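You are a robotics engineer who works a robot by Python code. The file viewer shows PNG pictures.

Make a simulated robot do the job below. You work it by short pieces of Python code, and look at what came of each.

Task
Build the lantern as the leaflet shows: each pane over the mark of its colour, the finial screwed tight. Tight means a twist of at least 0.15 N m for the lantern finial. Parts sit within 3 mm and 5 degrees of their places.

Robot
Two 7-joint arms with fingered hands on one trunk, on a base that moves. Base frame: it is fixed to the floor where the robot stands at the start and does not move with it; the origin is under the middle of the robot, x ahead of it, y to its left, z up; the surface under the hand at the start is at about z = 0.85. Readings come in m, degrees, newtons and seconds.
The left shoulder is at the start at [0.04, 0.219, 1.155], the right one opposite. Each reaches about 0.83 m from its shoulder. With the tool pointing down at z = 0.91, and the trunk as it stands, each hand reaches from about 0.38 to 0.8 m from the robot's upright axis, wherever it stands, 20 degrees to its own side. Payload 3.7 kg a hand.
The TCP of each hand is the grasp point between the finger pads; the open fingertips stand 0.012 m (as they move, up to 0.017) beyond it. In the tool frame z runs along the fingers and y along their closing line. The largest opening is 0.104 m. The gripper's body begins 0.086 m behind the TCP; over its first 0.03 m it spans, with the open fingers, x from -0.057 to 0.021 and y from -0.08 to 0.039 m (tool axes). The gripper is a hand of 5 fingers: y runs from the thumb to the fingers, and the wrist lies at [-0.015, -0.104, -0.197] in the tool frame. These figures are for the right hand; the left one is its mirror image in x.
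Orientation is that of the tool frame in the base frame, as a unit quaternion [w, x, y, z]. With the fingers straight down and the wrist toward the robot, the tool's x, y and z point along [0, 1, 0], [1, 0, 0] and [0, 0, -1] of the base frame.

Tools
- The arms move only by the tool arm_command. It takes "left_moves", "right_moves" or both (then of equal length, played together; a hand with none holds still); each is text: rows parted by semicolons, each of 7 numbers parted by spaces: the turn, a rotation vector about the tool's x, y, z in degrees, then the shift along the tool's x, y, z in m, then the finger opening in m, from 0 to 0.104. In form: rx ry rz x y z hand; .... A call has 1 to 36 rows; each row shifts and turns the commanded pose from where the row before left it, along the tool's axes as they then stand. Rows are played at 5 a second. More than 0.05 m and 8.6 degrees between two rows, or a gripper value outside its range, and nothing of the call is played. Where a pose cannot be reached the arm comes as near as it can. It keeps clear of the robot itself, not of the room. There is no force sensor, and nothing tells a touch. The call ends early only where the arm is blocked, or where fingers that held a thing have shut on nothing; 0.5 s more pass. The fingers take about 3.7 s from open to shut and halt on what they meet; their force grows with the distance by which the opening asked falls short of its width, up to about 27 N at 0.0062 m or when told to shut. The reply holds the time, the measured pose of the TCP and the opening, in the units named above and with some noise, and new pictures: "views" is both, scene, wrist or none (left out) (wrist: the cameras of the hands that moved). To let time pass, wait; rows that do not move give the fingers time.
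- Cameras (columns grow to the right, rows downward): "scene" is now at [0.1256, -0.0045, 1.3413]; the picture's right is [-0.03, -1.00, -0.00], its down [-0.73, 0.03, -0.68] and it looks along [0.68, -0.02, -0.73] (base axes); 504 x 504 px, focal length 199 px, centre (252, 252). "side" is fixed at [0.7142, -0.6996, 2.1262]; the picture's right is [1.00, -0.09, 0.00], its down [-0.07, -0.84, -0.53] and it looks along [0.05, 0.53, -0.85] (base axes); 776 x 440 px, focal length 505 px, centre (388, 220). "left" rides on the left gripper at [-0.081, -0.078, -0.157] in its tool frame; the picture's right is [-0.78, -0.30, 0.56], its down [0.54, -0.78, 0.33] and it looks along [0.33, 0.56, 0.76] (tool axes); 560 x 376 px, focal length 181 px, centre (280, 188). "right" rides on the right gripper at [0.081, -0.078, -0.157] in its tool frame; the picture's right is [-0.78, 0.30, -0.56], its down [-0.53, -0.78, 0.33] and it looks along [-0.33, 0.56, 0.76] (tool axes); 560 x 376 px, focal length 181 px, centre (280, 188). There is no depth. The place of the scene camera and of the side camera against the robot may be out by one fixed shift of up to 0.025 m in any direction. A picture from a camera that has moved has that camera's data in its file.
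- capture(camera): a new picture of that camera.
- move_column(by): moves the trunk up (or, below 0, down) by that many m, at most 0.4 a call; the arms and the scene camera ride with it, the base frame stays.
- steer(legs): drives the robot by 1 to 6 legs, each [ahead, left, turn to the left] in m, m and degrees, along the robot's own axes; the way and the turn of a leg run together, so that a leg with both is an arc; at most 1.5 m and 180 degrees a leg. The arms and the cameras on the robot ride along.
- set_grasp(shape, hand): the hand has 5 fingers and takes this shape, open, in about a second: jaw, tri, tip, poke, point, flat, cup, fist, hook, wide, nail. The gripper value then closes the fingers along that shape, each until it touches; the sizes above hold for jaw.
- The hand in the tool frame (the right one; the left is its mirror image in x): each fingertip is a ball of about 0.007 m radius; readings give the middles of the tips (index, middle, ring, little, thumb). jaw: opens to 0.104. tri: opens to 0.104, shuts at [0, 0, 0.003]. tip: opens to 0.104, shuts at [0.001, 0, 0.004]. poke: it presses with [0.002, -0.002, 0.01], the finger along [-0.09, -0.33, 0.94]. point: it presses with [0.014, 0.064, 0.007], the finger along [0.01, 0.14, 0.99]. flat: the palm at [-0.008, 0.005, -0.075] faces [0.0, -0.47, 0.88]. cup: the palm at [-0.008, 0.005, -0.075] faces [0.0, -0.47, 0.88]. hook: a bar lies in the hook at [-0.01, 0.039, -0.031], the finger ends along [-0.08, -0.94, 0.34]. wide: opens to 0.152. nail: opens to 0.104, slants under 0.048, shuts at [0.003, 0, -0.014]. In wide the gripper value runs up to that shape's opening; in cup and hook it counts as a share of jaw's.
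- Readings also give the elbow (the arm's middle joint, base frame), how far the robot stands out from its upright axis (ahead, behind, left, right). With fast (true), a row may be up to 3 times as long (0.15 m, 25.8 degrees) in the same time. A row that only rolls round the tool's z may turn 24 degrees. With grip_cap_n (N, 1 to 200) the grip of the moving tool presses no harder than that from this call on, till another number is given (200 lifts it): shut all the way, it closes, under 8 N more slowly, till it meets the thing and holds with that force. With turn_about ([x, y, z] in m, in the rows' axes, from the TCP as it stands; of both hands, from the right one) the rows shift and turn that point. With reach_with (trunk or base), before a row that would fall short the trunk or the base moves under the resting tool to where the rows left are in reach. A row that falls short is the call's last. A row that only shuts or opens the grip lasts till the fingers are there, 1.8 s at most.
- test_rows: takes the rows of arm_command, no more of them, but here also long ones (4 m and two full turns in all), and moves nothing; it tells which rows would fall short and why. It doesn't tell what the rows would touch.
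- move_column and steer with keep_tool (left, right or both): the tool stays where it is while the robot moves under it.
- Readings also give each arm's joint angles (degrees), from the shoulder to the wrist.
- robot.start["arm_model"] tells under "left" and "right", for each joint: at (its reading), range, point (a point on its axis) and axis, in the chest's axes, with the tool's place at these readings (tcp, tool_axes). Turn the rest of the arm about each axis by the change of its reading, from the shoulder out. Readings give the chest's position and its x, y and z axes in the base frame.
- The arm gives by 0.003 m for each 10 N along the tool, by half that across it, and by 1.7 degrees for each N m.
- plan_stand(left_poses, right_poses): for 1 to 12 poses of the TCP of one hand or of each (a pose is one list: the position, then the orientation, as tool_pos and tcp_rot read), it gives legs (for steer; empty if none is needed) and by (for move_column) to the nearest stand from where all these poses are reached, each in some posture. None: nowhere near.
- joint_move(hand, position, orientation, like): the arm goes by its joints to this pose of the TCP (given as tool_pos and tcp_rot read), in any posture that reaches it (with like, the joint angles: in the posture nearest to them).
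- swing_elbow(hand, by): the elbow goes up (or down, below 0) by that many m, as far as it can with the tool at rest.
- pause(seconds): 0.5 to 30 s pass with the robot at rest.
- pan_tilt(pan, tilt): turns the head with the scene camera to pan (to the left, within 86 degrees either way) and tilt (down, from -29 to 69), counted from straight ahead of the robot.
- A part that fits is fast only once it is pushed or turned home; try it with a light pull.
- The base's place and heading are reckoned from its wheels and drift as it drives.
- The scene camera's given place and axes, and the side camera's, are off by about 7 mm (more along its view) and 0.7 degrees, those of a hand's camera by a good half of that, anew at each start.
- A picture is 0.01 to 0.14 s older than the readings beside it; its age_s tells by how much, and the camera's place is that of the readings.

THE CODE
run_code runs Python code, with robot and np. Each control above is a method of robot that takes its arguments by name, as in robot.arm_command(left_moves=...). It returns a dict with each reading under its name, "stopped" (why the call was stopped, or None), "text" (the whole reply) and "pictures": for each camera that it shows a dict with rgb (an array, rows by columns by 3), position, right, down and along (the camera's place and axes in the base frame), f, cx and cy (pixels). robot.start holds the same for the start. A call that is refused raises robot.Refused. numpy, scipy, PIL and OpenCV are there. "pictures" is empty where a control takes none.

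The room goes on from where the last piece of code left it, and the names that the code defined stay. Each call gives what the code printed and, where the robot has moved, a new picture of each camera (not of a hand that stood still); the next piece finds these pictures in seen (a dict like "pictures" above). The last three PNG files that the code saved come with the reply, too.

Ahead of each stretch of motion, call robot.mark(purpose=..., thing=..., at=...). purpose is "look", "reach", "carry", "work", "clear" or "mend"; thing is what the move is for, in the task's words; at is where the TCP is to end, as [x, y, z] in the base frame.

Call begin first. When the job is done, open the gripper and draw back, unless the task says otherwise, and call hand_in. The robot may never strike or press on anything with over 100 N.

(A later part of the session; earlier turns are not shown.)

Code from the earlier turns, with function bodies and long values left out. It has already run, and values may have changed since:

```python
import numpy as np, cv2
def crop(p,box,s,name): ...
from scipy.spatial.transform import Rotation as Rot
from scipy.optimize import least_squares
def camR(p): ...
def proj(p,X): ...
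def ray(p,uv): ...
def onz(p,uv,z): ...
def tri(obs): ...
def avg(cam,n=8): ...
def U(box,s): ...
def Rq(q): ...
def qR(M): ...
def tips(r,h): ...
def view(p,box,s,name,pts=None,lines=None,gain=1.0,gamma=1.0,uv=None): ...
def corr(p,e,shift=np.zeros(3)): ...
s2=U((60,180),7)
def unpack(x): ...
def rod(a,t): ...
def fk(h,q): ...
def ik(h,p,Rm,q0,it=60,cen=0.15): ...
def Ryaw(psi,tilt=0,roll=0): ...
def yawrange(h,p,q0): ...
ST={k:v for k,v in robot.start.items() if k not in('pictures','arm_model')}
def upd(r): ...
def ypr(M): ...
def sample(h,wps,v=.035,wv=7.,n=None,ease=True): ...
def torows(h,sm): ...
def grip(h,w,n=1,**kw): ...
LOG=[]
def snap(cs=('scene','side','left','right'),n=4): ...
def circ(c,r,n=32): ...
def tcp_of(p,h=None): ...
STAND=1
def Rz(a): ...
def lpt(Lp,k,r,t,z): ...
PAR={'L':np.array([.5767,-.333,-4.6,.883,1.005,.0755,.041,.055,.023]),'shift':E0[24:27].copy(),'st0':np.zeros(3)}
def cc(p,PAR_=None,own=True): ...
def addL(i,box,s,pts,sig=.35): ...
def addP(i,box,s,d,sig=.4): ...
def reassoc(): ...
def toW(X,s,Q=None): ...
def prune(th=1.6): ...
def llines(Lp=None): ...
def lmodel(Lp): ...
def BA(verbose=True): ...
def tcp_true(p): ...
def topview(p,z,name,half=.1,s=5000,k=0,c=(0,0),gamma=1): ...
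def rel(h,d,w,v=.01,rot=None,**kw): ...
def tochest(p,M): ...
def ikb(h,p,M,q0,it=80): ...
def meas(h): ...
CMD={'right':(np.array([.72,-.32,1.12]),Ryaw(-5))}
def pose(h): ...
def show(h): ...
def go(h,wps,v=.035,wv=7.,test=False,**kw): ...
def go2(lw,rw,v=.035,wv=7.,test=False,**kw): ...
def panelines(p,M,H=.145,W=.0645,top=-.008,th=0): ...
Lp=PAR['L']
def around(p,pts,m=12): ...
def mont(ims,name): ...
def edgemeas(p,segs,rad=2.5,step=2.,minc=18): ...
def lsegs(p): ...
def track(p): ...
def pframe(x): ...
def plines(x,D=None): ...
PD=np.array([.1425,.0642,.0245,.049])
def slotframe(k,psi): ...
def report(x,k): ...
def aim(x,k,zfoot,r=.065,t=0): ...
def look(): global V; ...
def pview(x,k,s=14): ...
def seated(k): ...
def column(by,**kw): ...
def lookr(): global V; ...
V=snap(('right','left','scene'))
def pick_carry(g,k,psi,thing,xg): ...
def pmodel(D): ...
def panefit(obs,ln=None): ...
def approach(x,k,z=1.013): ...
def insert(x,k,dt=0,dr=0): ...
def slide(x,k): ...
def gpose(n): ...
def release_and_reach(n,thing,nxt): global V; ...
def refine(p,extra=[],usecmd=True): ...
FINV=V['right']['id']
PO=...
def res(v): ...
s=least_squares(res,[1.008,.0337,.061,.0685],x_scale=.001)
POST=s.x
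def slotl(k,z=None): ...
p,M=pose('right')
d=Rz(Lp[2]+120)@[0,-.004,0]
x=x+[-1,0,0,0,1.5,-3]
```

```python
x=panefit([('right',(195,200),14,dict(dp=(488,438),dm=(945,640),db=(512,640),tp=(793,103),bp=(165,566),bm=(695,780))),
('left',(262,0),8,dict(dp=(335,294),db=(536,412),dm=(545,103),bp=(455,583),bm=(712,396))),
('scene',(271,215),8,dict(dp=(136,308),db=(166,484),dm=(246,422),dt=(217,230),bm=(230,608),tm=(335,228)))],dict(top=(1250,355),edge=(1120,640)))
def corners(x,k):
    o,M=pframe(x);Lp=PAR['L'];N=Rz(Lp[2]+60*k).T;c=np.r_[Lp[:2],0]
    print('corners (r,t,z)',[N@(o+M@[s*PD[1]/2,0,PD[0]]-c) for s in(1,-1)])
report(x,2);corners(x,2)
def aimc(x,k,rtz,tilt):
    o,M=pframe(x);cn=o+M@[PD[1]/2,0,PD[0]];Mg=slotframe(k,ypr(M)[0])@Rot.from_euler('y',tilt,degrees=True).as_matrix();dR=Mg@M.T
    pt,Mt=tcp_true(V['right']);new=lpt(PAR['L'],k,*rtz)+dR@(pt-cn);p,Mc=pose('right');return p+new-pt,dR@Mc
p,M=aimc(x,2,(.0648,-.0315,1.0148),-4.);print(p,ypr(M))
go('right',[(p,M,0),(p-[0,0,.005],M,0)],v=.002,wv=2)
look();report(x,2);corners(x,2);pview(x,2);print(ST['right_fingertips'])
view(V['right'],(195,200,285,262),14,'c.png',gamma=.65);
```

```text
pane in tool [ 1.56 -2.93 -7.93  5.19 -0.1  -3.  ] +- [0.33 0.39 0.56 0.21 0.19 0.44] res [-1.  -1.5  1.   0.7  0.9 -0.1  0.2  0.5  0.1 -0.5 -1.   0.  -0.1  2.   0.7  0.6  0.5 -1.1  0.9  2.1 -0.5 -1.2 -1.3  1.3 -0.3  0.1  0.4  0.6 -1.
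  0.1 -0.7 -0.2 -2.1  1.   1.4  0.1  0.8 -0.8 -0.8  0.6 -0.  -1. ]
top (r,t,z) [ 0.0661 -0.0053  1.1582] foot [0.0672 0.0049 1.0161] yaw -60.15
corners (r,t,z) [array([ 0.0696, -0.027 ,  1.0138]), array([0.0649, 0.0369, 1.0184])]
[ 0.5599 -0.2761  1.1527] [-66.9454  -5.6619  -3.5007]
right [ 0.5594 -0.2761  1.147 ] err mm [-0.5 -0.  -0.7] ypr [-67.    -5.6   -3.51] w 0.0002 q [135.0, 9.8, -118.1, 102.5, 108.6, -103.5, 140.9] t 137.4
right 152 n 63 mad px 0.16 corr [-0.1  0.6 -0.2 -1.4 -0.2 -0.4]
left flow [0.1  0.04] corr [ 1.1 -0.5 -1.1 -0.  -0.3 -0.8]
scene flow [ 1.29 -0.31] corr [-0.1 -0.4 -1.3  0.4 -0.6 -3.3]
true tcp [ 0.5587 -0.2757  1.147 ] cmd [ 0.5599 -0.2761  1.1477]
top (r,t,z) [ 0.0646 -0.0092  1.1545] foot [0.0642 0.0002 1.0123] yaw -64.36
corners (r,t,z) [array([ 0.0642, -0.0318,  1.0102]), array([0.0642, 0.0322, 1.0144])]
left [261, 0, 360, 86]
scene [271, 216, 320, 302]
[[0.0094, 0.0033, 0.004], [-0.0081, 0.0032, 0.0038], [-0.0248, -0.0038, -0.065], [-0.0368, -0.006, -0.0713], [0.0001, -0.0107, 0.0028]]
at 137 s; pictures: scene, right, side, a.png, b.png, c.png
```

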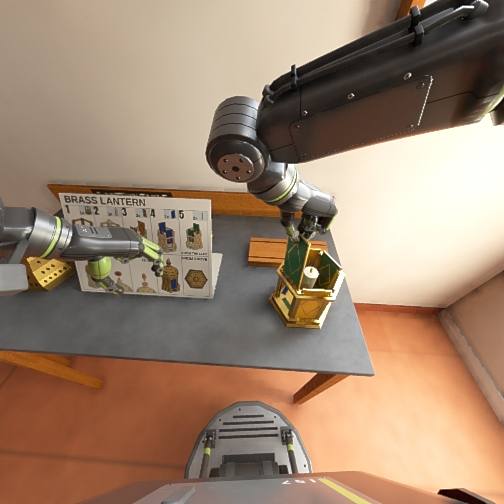

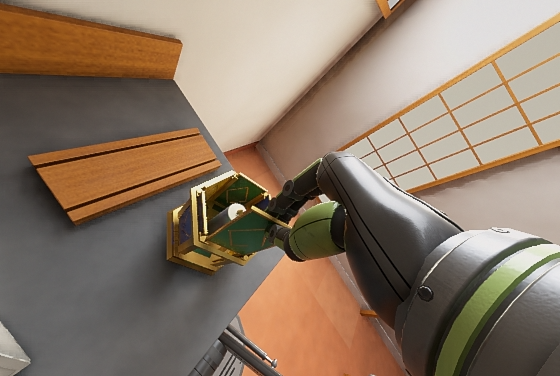

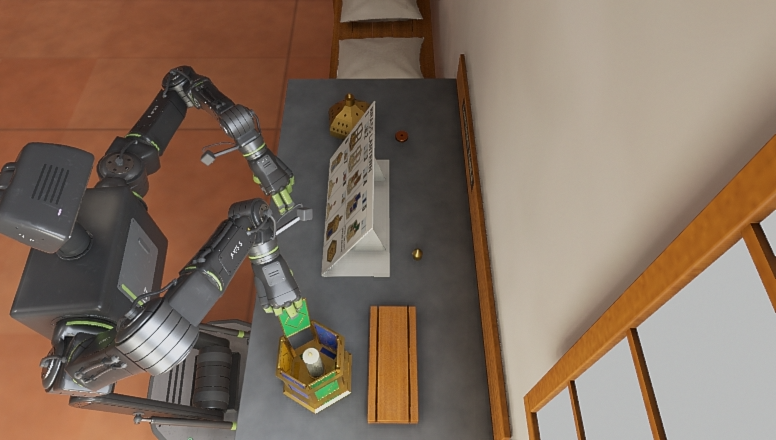

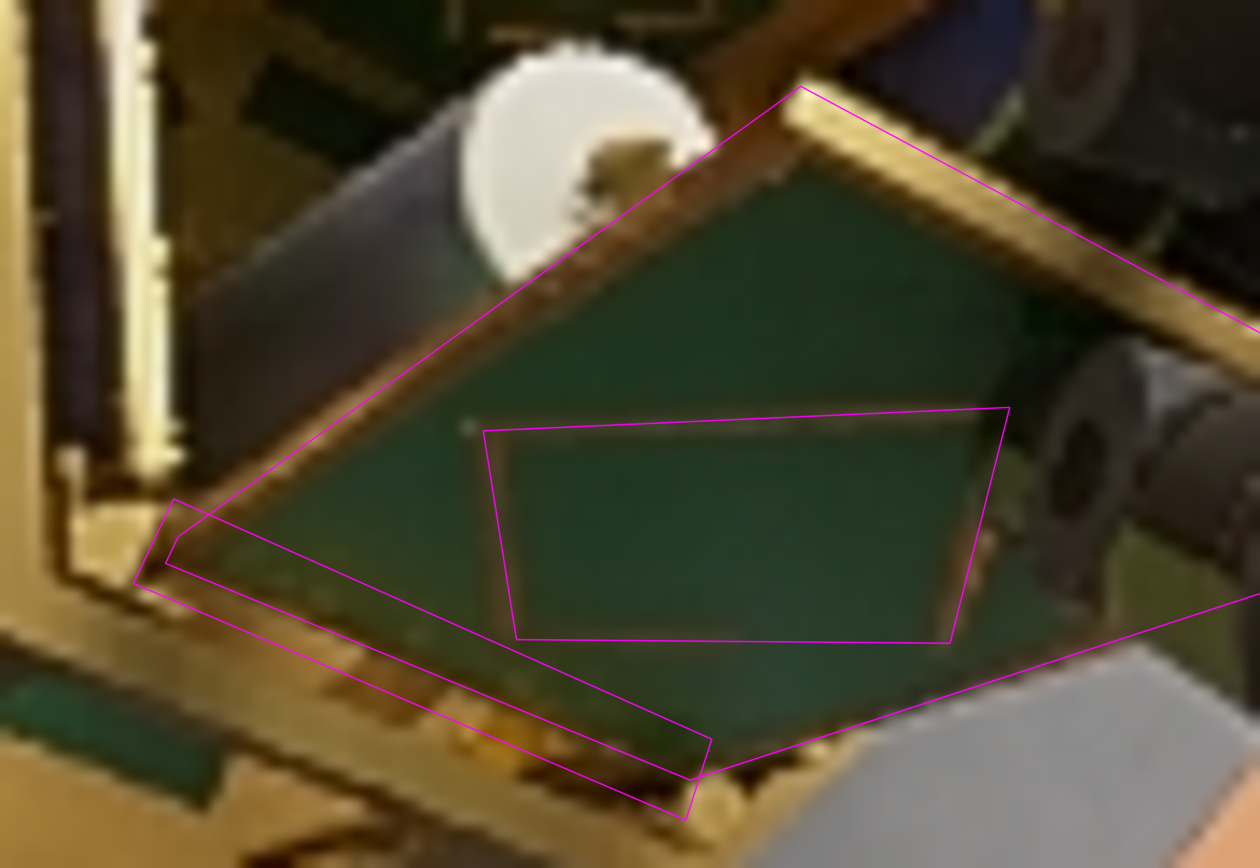

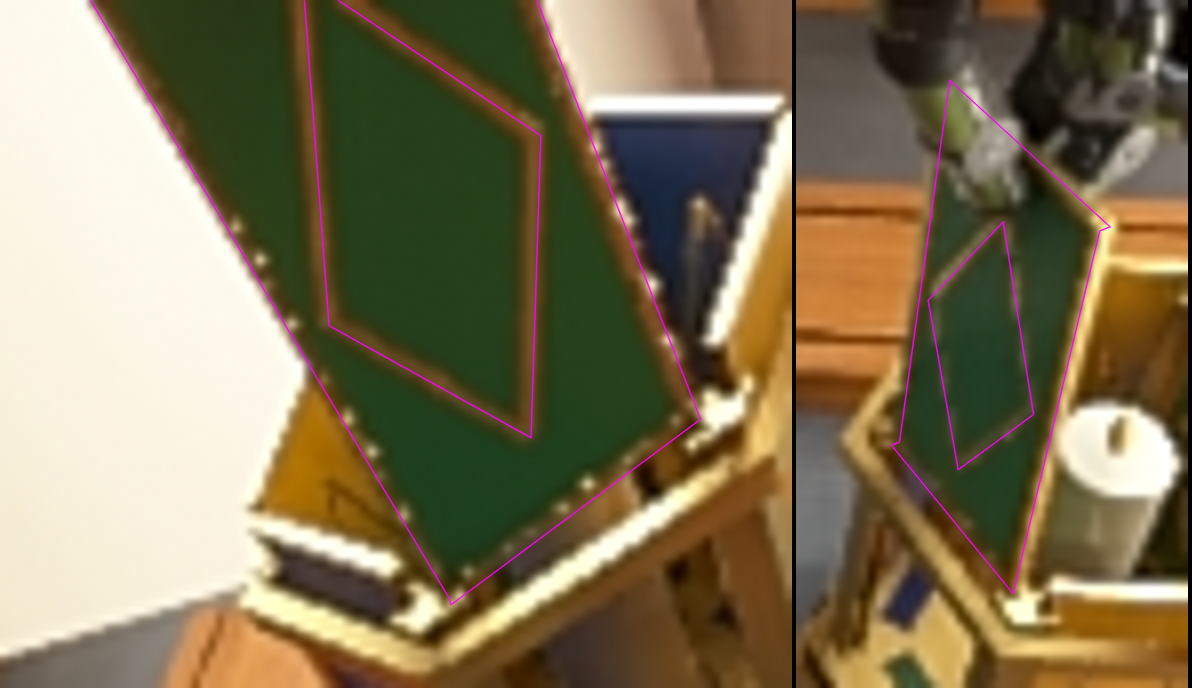

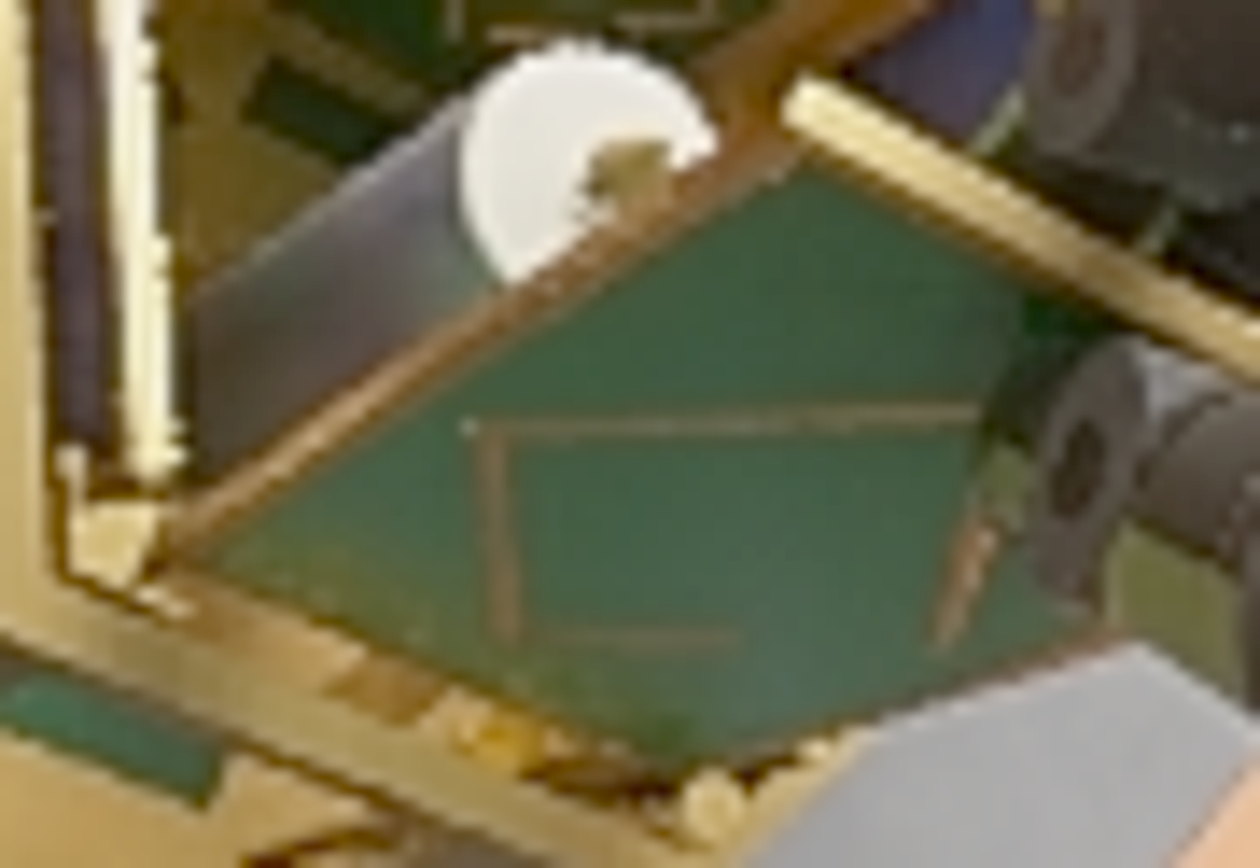

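```python
p1,M1=aimc(x,2,(.0648,-.0329,1.0095),-3.7);p2,M2=aimc(x,2,(.0648,-.0326,1.0045),-3.)
go('right',[(p1,M1,0,.0012),(p2,M2,0)],v=.002,wv=2)
look();report(x,2);corners(x,2);pview(x,2)
```

```text
right [ 0.5579 -0.2762  1.1422] err mm [-0.9  0.1  0.6] ypr [-66.9   -5.35  -2.83] w 0.0002 q [134.7, 10.2, -118.2, 103.7, 108.1, -102.6, 142.2] t 139.1
right 155 n 59 mad px 0.17 corr [-0.5  0.3  0.2 -1.7 -0.3 -0.5]
left flow [0.08 0.02] corr [ 1.1 -0.4 -1.2 -0.  -0.2 -0.7]
scene flow [ 1.24 -0.43] corr [ 0.1 -0.4 -0.8 -0.1 -0.7 -2.6]
true tcp [ 0.5573 -0.2758  1.1414] cmd [ 0.5588 -0.2763  1.1416]
top (r,t,z) [ 0.0651 -0.0078  1.149 ] foot [ 0.0653 -0.0001  1.0067] yaw -64.21
corners (r,t,z) [array([ 0.0653, -0.0322,  1.0049]), array([0.0652, 0.0319, 1.0084])]
left [264, 0, 360, 88]
scene [271, 218, 319, 301]
at 139 s; pictures: scene, right, side, a.png, b.png
```

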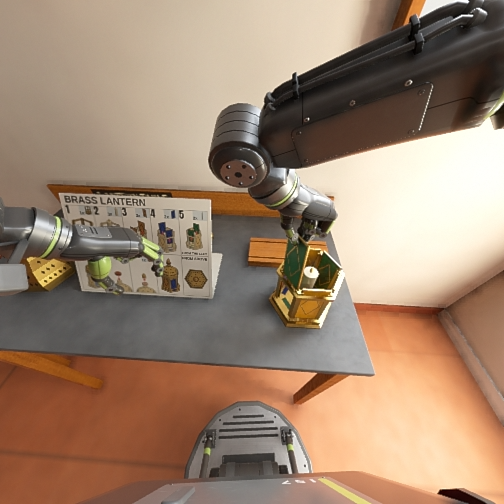

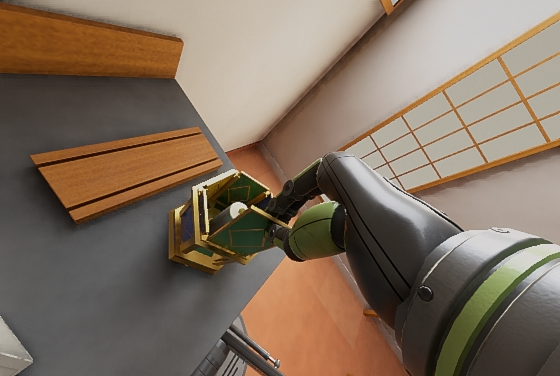

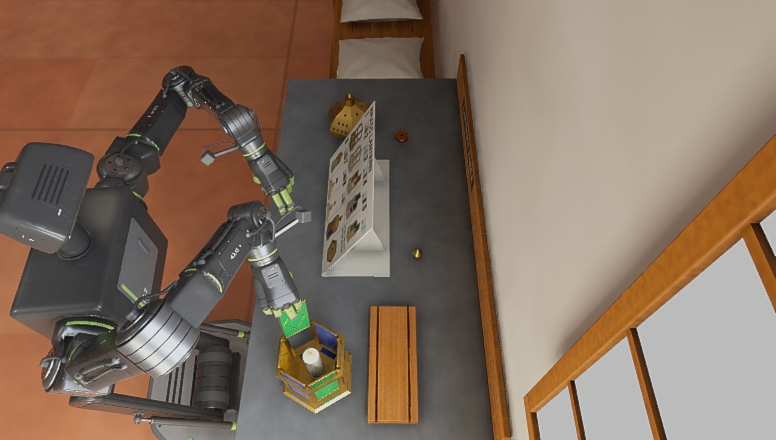

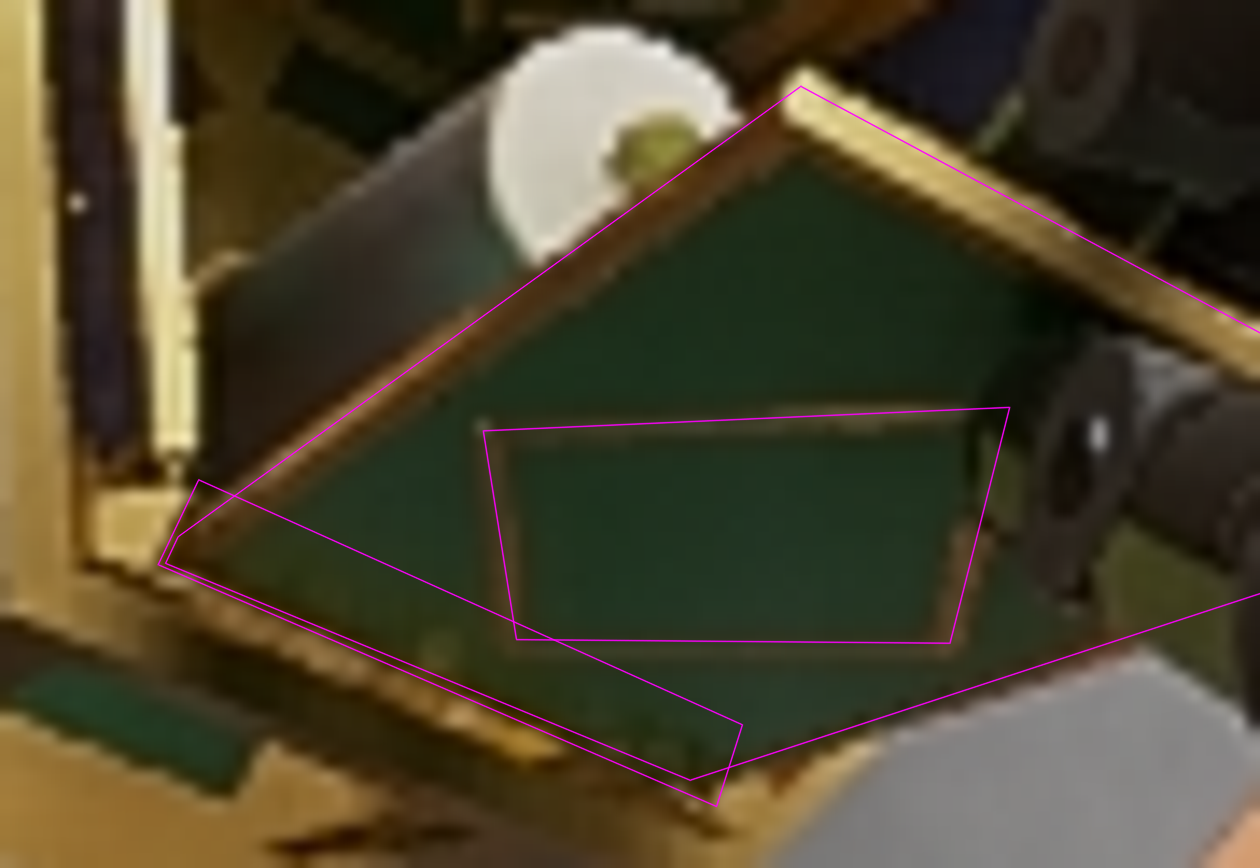

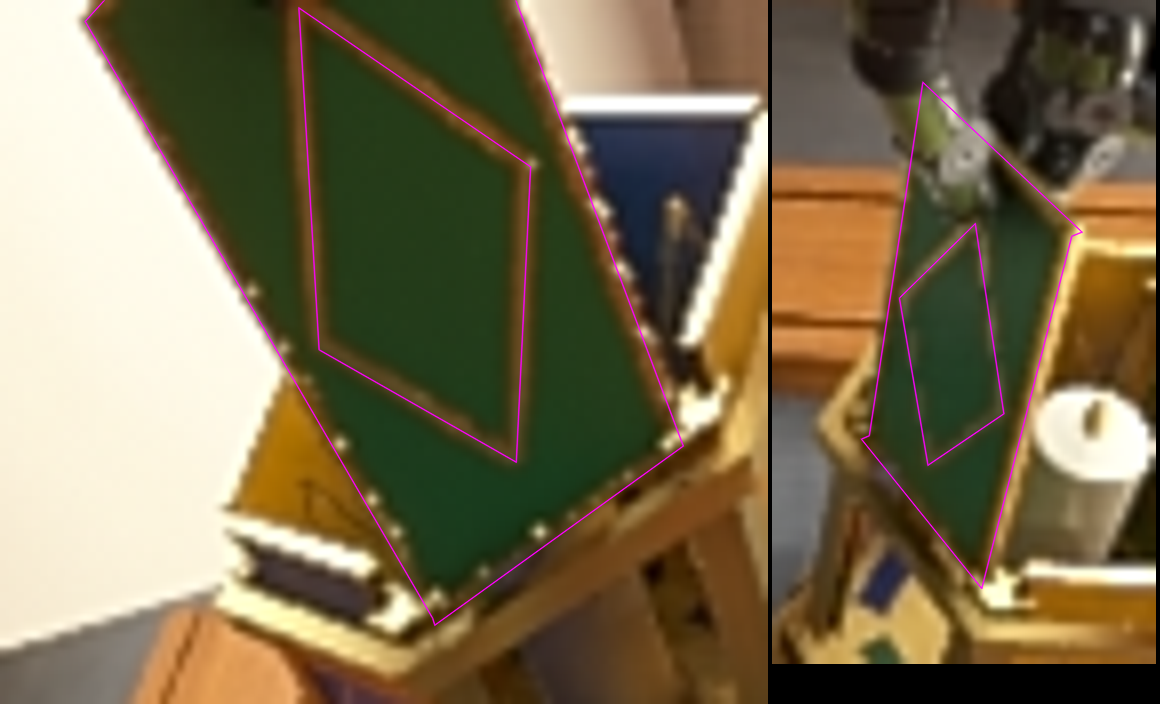

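```python
robot.mark(purpose='carry',thing='green pane',at=[.552,-.279,1.016])
p,M=aim(x,2,1.001,t=-.0003)
go('right',[(p,M,0,.003),(p-[0,0,.012],M,0)],v=.005,wv=1.5)
look();report(x,2);ez=(meas('right')[0]-pose('right')[0])[2]
view(cc(V['right']),(195,200,285,262),10,'c.png',lines=plines(x),gamma=.7)
if ez<.002:slide(x,2)
else:pview(x,2)
```

```text
right [ 0.5521 -0.279   1.1238] err mm [-0.4  0.5 -0.2] ypr [-67.29  -5.37   0.07] w 0.0002 q [134.2, 11.1, -118.9, 108.8, 106.0, -99.7, 148.0] t 140.9
right 158 n 73 mad px 0.24 corr [-0.5  0.   1.  -1.5 -0.8 -0.2]
left flow [ 0.08 -0.01] corr [ 1.1 -0.4 -1.2  0.2 -0.2 -0.6]
scene flow [ 1.31 -0.34] corr [ 0.2 -0.4 -1.  -0.1 -1.  -3.2]
true tcp [ 0.5516 -0.2787  1.1232] cmd [ 0.5525 -0.2795  1.124 ]
top (r,t,z) [ 0.065  -0.001   1.1309] foot [ 0.0648 -0.0006  0.9884] yaw -64.31
right [ 0.551  -0.2786  1.0147] err mm [-1.5  0.9 -0.4] ypr [-67.45  -5.45   0.1 ] w 0.0002 q [120.3, 8.0, -123.8, 111.6, 95.5, -94.1, 159.8] t 143.3
right 161 n 28 mad px 0.45 corr [ 0.4 -1.   0.2 -0.2  0.4 -0. ]
true tcp [ 0.5513 -0.2794  1.015 ] cmd [ 0.5525 -0.2795  1.0151]
top (r,t,z) [ 0.0645 -0.0004  1.0226] foot [ 0.0638 -0.      0.8801] yaw -64.46
at 143 s; pictures: scene, right, side, c.png, a.png
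```

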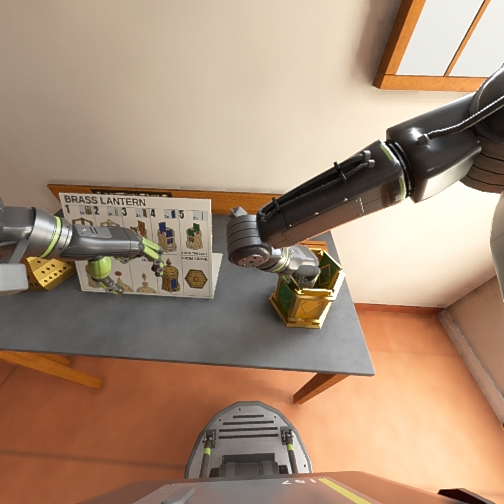

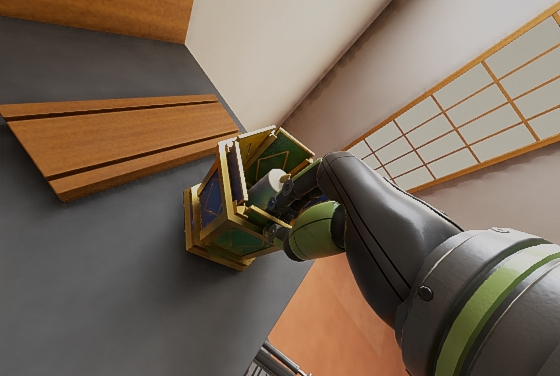

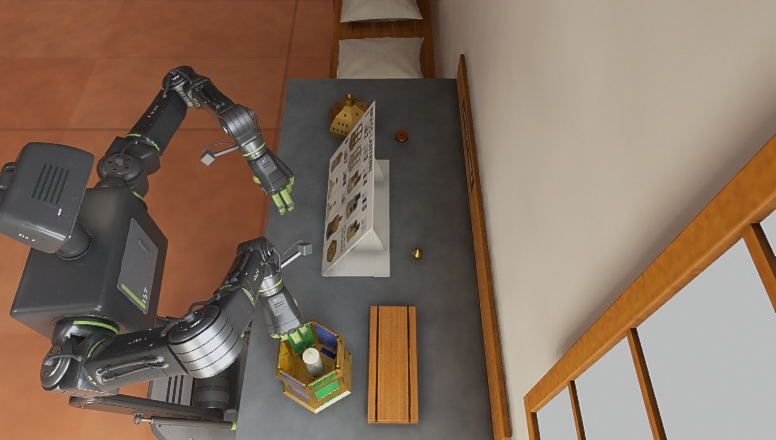

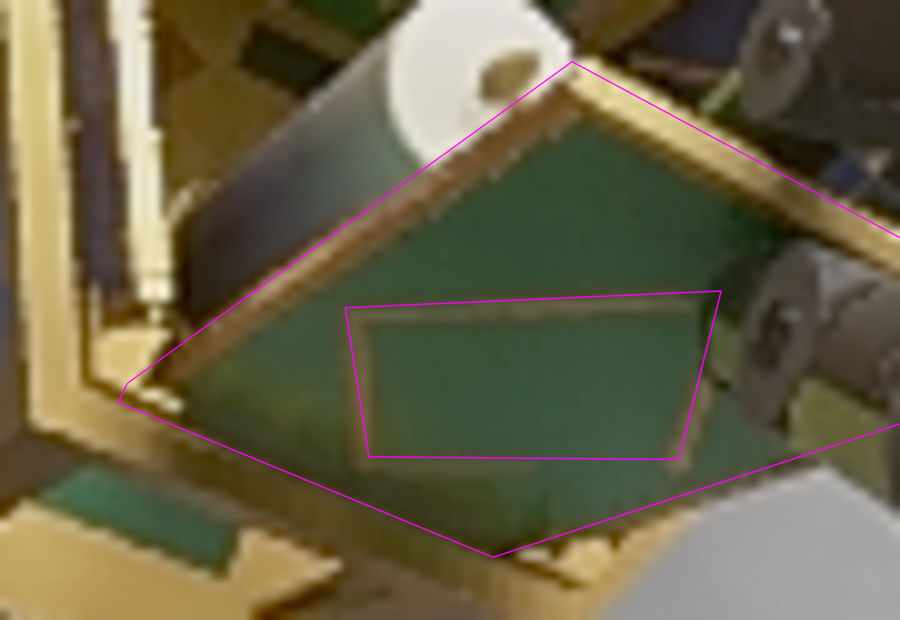

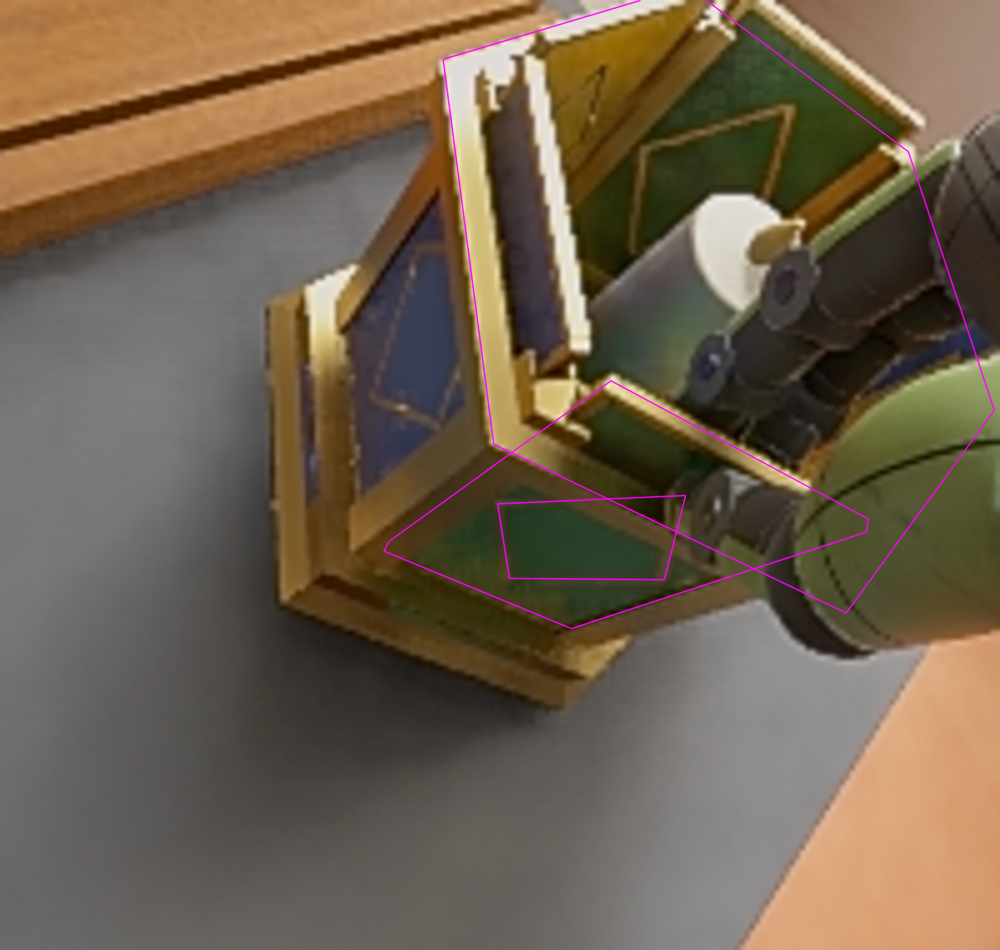

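```python
def hexa(c,a,r,z): return [np.r_[c[:2],z]+Rz(a+30+60*k)@[r/np.cos(np.pi/6),0,0] for k in range(7)]
c0=cc(LOG[0]);print([onz(c0,s2(*u),.853) for u in[(170,471),(362,470),(495,372)]])
rc=PAR['pstud'];rl=[hexa(rc,-5,.076,.853),hexa(rc,-5,.076,.875),circ(np.r_[rc[:2],.98],.013),circ(np.r_[rc[:2],.955],.013),circ(rc,.004)]
mont([view(c0,(70,192,138,255),10,None,lines=rl),view(cc(LOG[1]),(322,85,382,148),10,None,lines=rl)],'a.png')
fc=PAR['pfintip'];fl=[circ(np.r_[fc[:2],z],r) for z,r in[(.853,.011),(.873,.015),(.899,.001)]]
mont([view(cc(LOG[1]),(390,125,414,149),14,None,gamma=.7,lines=[circ([.867,.437,z],.02) for z in(.853,.863)])]+[view(cc(LOG[i]),around(cc(LOG[i]),fl,6),8,None,gamma=.6) for i in(FINV,83,71,35)],'b.png')
def relik(h,base,p,psi,cz=1.215,q0=None,tilt=0):
    N=Rz(base[2]).T;pr=N@(np.array(p)-[base[0]+.003,base[1],cz]);q0=np.array([90,30,-80,95,70,-80,45.]) if q0 is None else q0
    for f in np.linspace(0,1,4):q0,e,m,ps=ik(h,pr,Ryaw((psi-base[2])*f,tilt),q0,40)
    return round(e,4),int(m),np.round(q0).astype(int).tolist(),'elbow',np.round(N.T@ps[3]+[base[0],base[1],cz],2)
for base in[(.2,.35,0),(.22,.36,0),(.2,.38,-10),(.2,.4,0)]:
    print(base)
    for z in(.965,1.18):print(' roof',relik('right',base,[.702,.506,z],35))
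    for z in(.86,1.15):print(' ring',relik('left',base,[.867,.437,z],-40))
```

```text
[array([0.6336, 0.56  , 0.853 ]), array([0.6322, 0.4658, 0.853 ]), array([0.7042, 0.4278, 0.853 ])]
(0.2, 0.35, 0)
 roof (np.float64(0.0), 23, [81, 0, -88, 80, 53, -65, 51], 'elbow', array([0.55, 0.15, 1.17]))
 roof (np.float64(0.0), 21, [110, -1, -86, 73, 83, -71, 43], 'elbow', array([0.53, 0.16, 1.32]))
 ring (np.float64(0.0), 37, [68, 15, -73, 44, 78, -46, -17], 'elbow', array([0.53, 0.63, 1.11]))
 ring (np.float64(0.0), 39, [96, 16, -72, 47, 87, -72, -9], 'elbow', array([0.54, 0.64, 1.26]))
(0.22, 0.36, 0)
 roof (np.float64(0.0), 26, [81, 3, -90, 87, 52, -66, 56], 'elbow', array([0.57, 0.14, 1.17]))
 roof (np.float64(0.0), 24, [111, 2, -86, 80, 84, -72, 47], 'elbow', array([0.55, 0.15, 1.33]))
 ring (np.float64(0.0), 41, [68, 18, -77, 53, 75, -46, -8], 'elbow', array([0.54, 0.66, 1.1 ]))
 ring (np.float64(0.0), 42, [97, 19, -74, 57, 87, -71, -3], 'elbow', array([0.56, 0.67, 1.26]))
(0.2, 0.38, -10)
 roof (np.float64(0.0), 16, [80, -7, -88, 75, 55, -62, 43], 'elbow', array([0.51, 0.16, 1.16]))
 roof (np.float64(0.0), 14, [110, -9, -84, 67, 87, -69, 35], 'elbow', array([0.5 , 0.17, 1.32]))
 ring (np.float64(0.0), 52, [67, 30, -77, 60, 72, -44, -1], 'elbow', array([0.56, 0.68, 1.11]))
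 ring (np.float64(0.0), 43, [97, 31, -75, 63, 86, -72, 2], 'elbow', array([0.57, 0.69, 1.25]))
(0.2, 0.4, 0)
 roof (np.float64(0.0), 32, [81, 9, -89, 89, 53, -64, 51], 'elbow', array([0.55, 0.15, 1.17]))
 roof (np.float64(0.0), 30, [109, 8, -86, 82, 84, -71, 43], 'elbow', array([0.54, 0.16, 1.32]))
 ring (np.float64(0.0), 30, [69, 8, -74, 39, 75, -46, -14], 'elbow', array([0.53, 0.64, 1.11]))
 ring (np.float64(0.0), 32, [97, 10, -73, 43, 85, -71, -6], 'elbow', array([0.55, 0.65, 1.26]))
at 143 s; pictures: a.png, b.png
```

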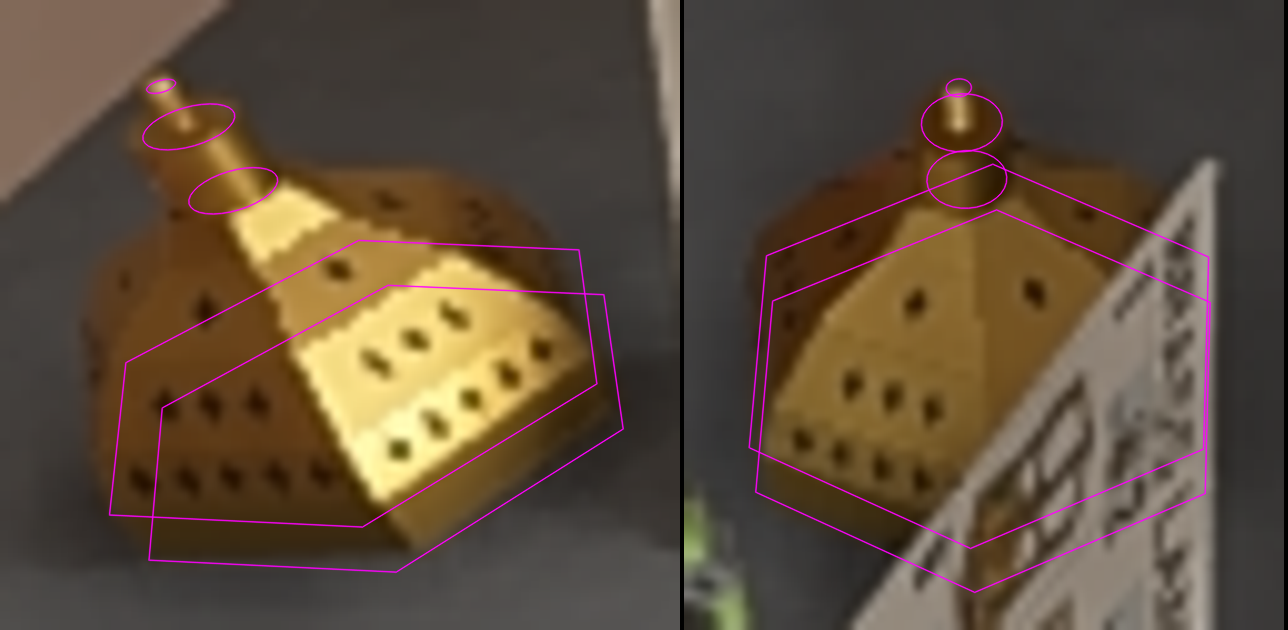

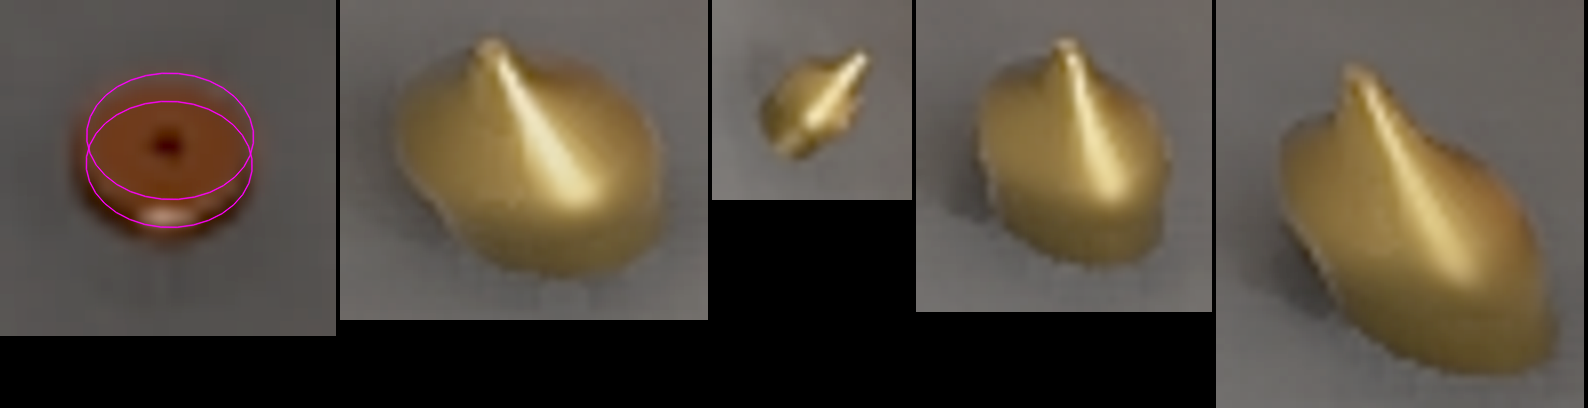

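```python
robot.mark(purpose='clear',thing='green pane',at=[.552,-.279,1.06])
grip('right',.026,1);assert ST['right_width']>.018
p,M=pose('right');go('right',[(p+[0,0,.05],M,.026)],v=.025)
V=snap(('right','left','scene'));track(V['left']);track(V['scene']);al=sum([seated(k) for k in range(6)],[])
mont([view(cc(V['left']),(270,0,390,135),6,None,lines=[l[1:3] for l in al]),view(cc(V['right']),(165,140,310,280),6,None,lines=[l[1:3] for l in al],gamma=.7)],'a.png')
robot.mark(purpose='reach',thing='roof',at=[.702,.506,.967])
CMD.pop('left',None)
lw=[([.61,.25,1.19],Ryaw(-30),.056)];rw=[([.585,-.22,1.15],Ryaw(-20),.06),([.62,-.06,1.19],Ryaw(35),.06)]
print(go2(lw,rw,test=True).split('\n')[0])
go2(lw,rw);V=snap()
```

```text
right [ 0.5515 -0.2788  1.0137] err mm [-1.   0.7 -1.3] ypr [-67.48  -5.35   0.01] w 0.0272 q [120.1, 7.9, -124.0, 111.5, 95.5, -94.0, 160.0] t 144.8
[[0.0094, 0.0205, 0.0038], [-0.0092, 0.021, 0.0038], [-0.0245, -0.0069, -0.0554], [-0.0371, -0.0075, -0.0626], [0.001, -0.0212, 0.0032]]
right [ 0.5508 -0.2791  1.0633] err mm [-1.7  0.4 -1.8] ypr [-67.4   -5.25  -0.04] w 0.027 q [125.5, 10.4, -119.9, 111.2, 99.7, -98.0, 155.4] t 146.1
left flow [ 0.14 -0.05] corr [ 1.2 -0.4 -1.1  0.1 -0.3 -0.7]
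scene flow [ 1.78 -0.44] corr [ 0.1 -0.4 -1.2  0.2 -0.9 -2.9]
every row is in reach
left [0.609  0.2497 1.1907] err mm [-1.  -0.3  0.7] ypr [-29.97  -0.05  -0.39] w 0.0558 q [86.1, 72.8, -51.1, 87.3, 97.3, -89.2, -14.2] t 150.9
right [ 0.6197 -0.0611  1.189 ] err mm [-0.3 -1.1 -1. ] ypr [34.84 -0.08  0.09] w 0.0586 q [119.3, 8.8, -95.3, 86.5, 92.3, -64.5, 48.1] t 150.9
at 151 s; pictures: scene, right, left, side, a.png
```

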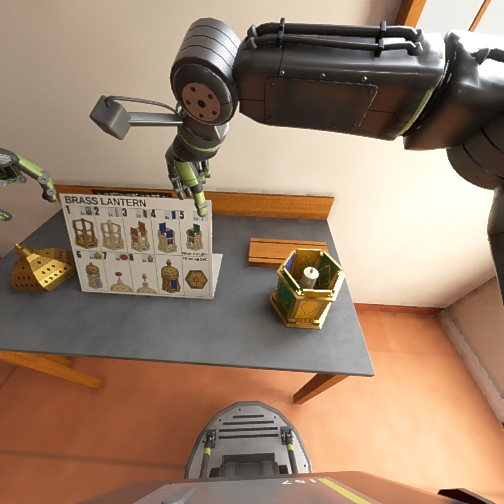

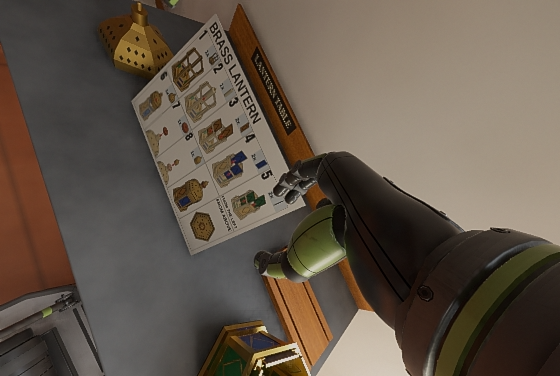

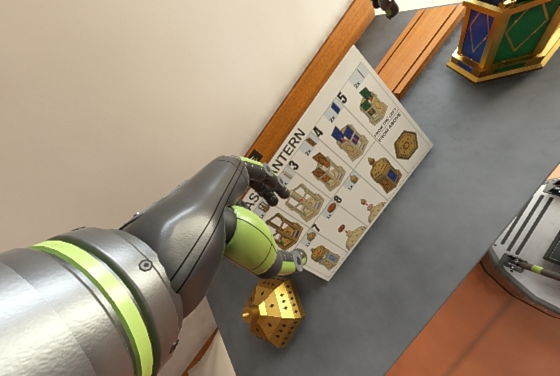

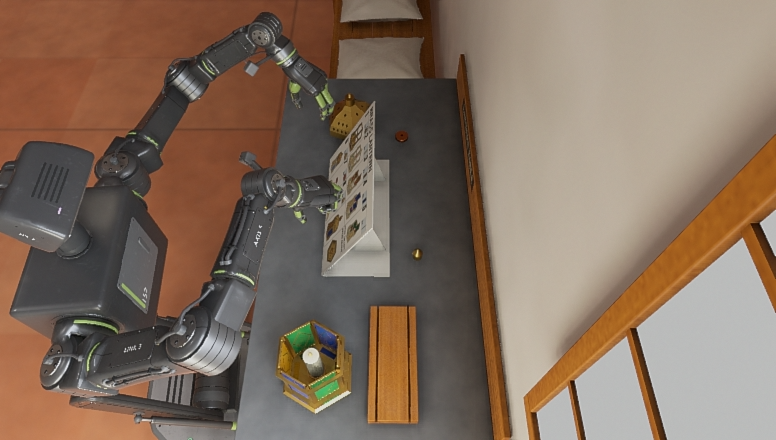

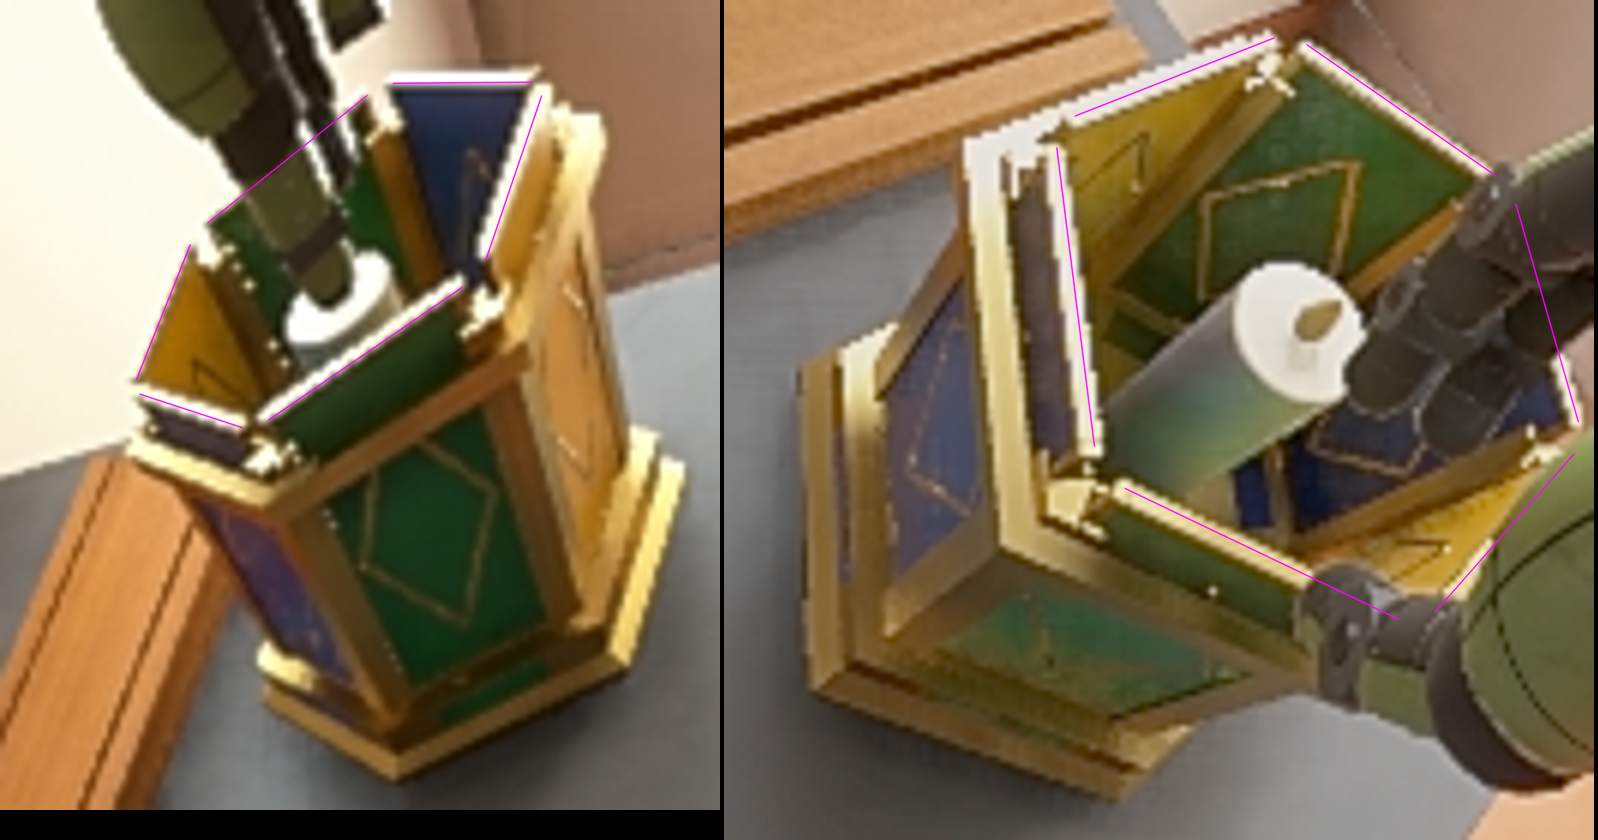

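```python
VA=V;print({c:p['id'] for c,p in V.items()},ST['left_elbow'],ST['right_elbow'])
def drive(legs,**kw):
    global STAND
    r=upd(robot.steer(legs=legs,**kw));STAND+=1;PAR['st%d'%STAND]=PAR.get('st%d'%(STAND-1),np.zeros(3)).copy();CMD.clear()
    print(r['text'].split('time:')[0],ST['robot x, y, heading']);show('left');show('right')
drive([[.065,.543,0]])
V=snap();print({c:p['id'] for c,p in V.items()})
```

```text
{'scene': 167, 'side': 168, 'left': 169, 'right': 170} [0.2845, 0.3454, 1.2204] [0.4582, -0.4164, 1.37]
 [0.1999, 0.3779, 0.9]
left [0.6663 0.8044 1.191 ]  ypr [-29.72  -0.16  -0.49] w 0.0558 q [86.1, 72.8, -51.1, 87.3, 97.3, -89.3, -14.1] t 155.2
right [0.6787 0.4925 1.1889]  ypr [35.16  0.06  0.06] w 0.0586 q [119.3, 8.9, -95.3, 86.6, 92.3, -64.6, 48.2] t 155.2
{'scene': 171, 'side': 172, 'left': 173, 'right': 174}
at 155 s; pictures: scene, right, left, side
```

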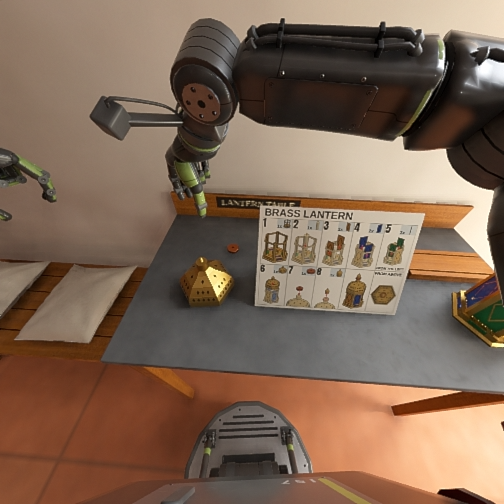

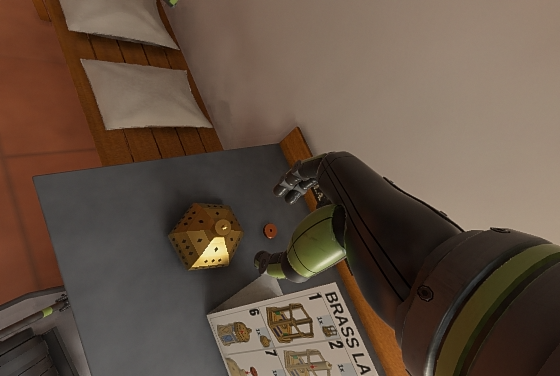

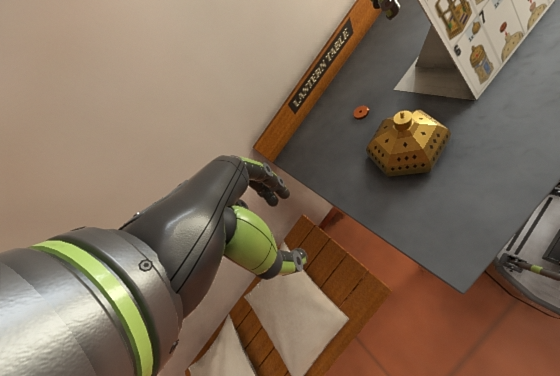

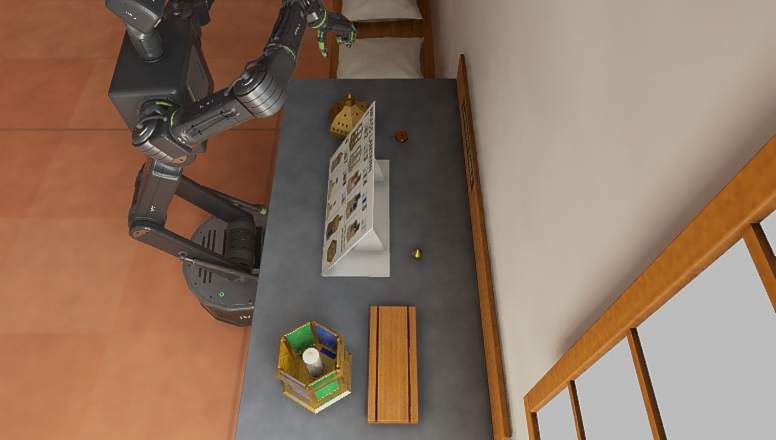

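```python
view(V['right'],(162,195,287,277),10,'a.png',gamma=.6)
view(V['left'],(345,98,460,182),10,'b.png',gamma=.7)
view(V['scene'],(175,237,247,312),12,'c.png',gamma=.7);
```

```text
at 155 s; pictures: a.png, b.png, c.png
```

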